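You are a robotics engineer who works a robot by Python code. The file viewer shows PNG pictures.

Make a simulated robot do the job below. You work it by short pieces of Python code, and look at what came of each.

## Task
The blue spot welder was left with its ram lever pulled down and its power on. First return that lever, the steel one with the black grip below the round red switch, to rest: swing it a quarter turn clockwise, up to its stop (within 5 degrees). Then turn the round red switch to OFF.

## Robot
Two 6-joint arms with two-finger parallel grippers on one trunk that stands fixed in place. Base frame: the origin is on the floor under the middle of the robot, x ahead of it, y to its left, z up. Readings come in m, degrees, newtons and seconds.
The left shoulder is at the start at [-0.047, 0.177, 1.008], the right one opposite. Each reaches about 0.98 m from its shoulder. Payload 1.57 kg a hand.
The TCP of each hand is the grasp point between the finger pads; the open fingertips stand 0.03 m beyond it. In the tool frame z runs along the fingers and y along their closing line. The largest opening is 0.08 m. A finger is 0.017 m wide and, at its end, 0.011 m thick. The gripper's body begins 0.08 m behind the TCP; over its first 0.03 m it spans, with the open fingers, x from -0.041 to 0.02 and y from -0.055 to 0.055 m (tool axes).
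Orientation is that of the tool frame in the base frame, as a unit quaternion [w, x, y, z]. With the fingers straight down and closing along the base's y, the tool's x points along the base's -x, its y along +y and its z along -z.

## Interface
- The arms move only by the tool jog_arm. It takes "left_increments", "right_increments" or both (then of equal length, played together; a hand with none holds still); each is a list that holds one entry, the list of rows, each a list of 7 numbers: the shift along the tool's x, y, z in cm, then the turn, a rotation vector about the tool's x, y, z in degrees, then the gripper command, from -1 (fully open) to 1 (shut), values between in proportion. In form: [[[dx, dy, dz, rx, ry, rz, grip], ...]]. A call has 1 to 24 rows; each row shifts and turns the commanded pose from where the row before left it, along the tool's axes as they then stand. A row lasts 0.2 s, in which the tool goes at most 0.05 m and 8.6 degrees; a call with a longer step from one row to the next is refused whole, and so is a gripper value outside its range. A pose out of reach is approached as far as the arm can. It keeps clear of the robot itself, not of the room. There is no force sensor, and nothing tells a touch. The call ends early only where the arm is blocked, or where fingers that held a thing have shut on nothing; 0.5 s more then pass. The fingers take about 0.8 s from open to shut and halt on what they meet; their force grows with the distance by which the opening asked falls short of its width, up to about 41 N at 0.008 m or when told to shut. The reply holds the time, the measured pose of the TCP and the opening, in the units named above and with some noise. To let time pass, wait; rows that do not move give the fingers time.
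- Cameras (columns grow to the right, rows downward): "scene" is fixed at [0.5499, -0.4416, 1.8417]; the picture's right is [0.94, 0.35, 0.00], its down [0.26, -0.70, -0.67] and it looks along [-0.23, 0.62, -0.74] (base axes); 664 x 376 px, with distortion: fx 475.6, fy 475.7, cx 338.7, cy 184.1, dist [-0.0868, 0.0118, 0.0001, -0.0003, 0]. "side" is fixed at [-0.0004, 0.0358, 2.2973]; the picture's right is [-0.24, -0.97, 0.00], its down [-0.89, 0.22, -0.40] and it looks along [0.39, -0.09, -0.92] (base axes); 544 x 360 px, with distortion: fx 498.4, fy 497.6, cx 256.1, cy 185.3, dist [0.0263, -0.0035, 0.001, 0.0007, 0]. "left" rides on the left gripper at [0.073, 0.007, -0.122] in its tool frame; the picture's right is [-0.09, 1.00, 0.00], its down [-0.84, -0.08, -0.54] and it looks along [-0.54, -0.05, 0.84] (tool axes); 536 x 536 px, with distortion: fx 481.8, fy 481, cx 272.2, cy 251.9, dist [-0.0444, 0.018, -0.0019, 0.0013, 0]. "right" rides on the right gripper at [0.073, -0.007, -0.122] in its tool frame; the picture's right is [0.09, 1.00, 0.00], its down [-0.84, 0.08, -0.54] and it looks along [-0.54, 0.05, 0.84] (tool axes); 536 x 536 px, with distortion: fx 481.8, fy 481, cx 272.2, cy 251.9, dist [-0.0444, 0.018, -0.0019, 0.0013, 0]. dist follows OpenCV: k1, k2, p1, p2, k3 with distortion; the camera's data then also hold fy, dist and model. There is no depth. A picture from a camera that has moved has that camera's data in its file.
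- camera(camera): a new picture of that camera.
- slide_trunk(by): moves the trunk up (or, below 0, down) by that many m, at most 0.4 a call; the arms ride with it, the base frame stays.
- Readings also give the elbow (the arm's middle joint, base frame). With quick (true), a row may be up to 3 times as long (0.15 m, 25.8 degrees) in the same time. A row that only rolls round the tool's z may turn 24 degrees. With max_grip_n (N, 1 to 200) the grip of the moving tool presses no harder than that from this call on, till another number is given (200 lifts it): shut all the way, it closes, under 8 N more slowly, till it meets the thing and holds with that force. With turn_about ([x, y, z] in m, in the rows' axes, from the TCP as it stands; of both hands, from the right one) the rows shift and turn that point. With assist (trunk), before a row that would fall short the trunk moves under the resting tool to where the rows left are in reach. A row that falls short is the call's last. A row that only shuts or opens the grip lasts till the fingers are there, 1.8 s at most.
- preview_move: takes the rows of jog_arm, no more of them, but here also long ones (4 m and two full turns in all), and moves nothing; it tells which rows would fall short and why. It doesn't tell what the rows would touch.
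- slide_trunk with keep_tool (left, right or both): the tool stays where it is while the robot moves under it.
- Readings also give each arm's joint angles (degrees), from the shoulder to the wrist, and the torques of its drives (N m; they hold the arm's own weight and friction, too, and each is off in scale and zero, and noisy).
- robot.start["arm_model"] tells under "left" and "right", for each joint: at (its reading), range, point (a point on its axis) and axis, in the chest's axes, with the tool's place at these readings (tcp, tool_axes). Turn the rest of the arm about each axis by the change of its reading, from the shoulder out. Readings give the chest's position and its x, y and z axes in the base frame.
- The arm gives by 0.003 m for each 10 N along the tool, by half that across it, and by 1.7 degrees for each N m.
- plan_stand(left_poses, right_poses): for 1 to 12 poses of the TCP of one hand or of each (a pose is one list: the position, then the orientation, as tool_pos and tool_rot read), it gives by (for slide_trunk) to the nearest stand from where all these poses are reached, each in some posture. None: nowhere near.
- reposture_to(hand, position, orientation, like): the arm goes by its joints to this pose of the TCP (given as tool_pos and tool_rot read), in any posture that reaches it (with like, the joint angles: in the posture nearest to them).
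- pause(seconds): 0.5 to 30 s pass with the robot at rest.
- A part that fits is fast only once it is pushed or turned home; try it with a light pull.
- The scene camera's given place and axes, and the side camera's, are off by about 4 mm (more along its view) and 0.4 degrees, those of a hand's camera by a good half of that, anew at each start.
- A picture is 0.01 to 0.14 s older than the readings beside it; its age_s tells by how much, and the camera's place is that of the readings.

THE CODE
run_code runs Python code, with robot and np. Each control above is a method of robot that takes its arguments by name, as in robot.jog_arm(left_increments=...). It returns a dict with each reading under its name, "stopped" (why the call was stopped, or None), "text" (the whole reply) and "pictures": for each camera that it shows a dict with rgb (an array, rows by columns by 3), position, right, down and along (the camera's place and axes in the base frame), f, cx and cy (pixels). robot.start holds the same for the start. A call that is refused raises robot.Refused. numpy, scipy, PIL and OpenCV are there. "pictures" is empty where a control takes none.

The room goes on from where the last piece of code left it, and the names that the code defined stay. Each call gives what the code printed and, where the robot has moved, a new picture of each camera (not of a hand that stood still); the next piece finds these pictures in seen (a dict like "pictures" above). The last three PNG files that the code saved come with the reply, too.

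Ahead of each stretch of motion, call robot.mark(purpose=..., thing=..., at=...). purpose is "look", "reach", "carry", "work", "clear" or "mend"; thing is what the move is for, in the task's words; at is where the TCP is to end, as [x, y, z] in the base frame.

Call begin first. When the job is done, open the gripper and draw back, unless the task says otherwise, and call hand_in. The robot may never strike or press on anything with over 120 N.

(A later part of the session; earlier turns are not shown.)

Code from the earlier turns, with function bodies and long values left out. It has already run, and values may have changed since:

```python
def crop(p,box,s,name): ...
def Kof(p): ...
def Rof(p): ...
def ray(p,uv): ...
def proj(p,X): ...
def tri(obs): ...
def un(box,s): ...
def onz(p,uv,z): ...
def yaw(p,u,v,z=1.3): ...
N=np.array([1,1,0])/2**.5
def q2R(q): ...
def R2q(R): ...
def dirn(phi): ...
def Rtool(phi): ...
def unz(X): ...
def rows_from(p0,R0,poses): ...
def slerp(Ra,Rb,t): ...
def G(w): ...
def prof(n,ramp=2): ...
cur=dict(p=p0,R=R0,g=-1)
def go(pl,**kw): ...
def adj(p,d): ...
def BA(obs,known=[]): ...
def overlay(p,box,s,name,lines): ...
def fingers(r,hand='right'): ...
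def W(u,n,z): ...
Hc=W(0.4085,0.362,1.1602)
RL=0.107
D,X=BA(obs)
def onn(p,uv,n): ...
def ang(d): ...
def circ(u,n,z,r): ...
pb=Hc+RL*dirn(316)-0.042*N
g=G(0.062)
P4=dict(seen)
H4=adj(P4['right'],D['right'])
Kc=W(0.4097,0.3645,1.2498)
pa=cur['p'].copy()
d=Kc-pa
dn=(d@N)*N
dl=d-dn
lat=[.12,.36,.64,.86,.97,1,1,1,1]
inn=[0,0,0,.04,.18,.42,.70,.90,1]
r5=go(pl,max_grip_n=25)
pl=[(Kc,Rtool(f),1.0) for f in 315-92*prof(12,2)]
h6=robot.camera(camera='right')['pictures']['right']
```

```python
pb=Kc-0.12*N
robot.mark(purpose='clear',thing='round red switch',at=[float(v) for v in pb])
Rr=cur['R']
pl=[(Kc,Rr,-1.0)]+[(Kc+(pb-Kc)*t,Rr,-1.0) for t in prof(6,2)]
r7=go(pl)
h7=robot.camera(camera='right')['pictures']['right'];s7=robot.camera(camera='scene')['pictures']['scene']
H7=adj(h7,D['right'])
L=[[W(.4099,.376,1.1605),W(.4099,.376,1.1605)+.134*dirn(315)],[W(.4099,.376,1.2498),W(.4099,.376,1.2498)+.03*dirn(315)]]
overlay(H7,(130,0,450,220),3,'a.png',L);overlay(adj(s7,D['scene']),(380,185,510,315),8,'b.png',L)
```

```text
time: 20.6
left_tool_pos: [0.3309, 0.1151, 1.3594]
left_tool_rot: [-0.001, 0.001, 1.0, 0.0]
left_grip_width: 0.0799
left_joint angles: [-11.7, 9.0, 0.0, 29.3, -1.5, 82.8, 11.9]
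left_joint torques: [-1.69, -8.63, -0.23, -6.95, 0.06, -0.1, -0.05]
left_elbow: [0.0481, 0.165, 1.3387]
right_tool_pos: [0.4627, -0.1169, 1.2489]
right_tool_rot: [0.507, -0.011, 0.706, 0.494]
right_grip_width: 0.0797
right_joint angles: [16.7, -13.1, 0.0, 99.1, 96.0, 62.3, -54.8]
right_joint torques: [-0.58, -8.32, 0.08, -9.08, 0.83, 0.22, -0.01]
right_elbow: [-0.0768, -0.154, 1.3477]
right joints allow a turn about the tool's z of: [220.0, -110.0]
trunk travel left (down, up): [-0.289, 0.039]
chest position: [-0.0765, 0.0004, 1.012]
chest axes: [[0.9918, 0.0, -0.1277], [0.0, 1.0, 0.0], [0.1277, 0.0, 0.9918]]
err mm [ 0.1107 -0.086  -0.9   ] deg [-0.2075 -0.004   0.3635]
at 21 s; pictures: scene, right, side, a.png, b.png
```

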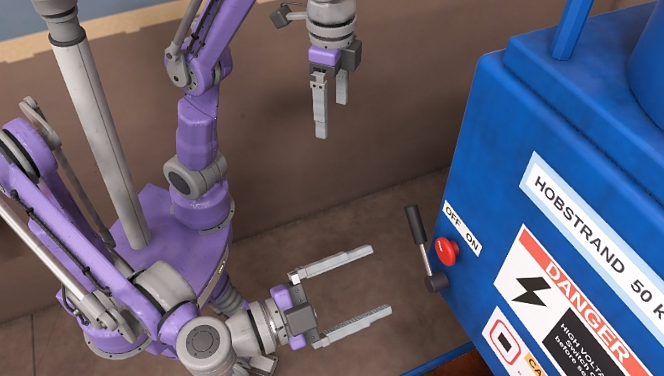

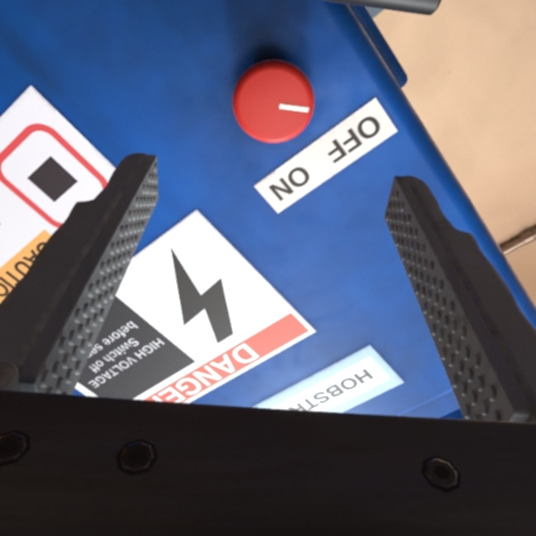

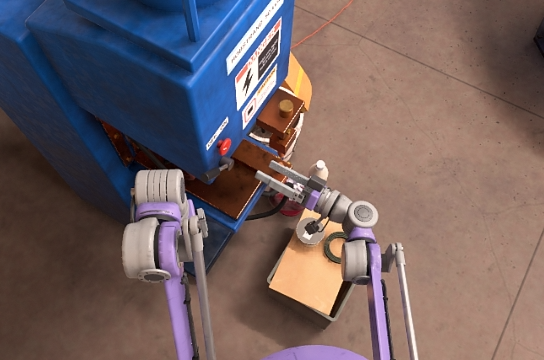

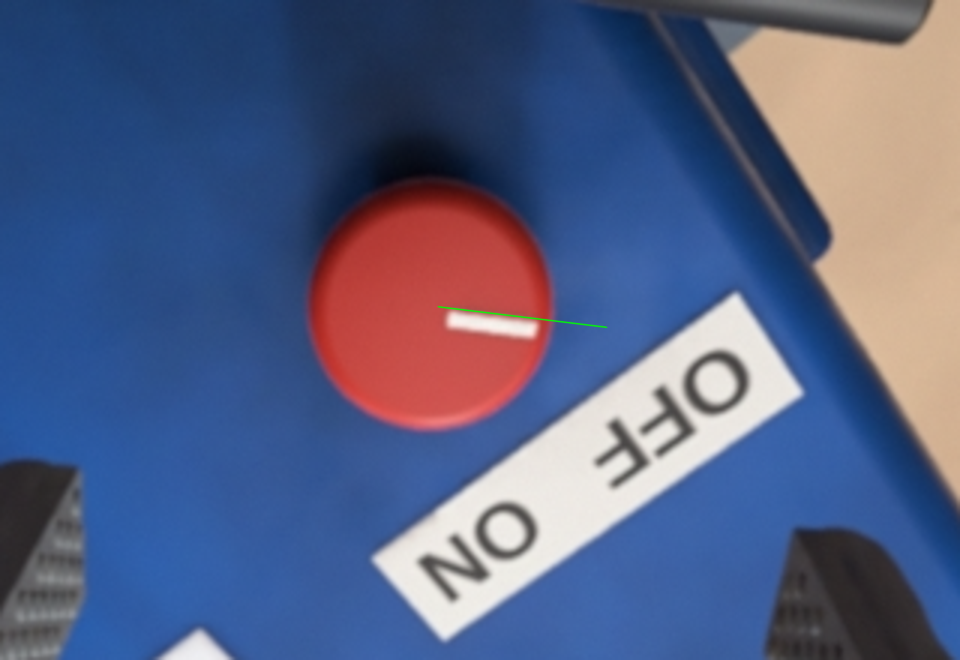

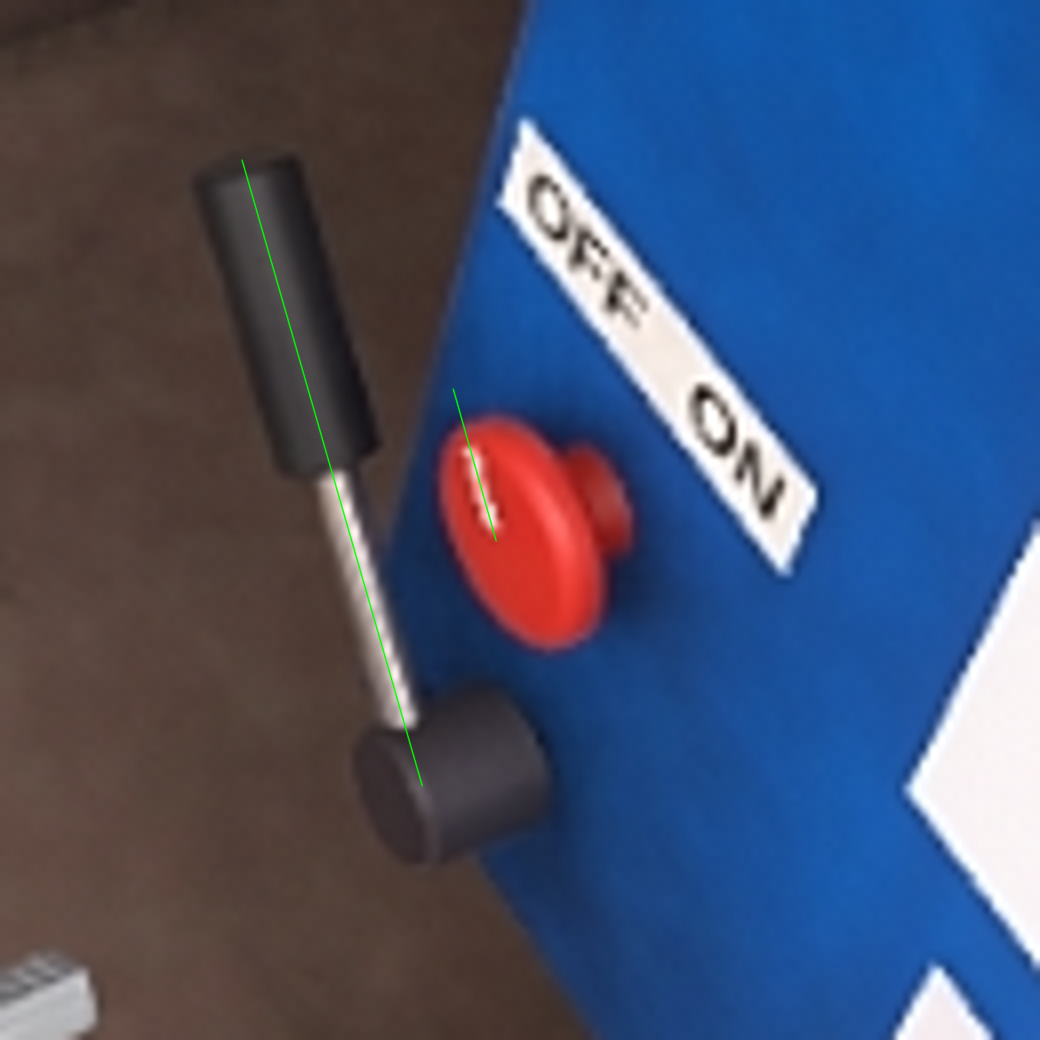

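Request:
hand_in()

```text
Handed in.
```

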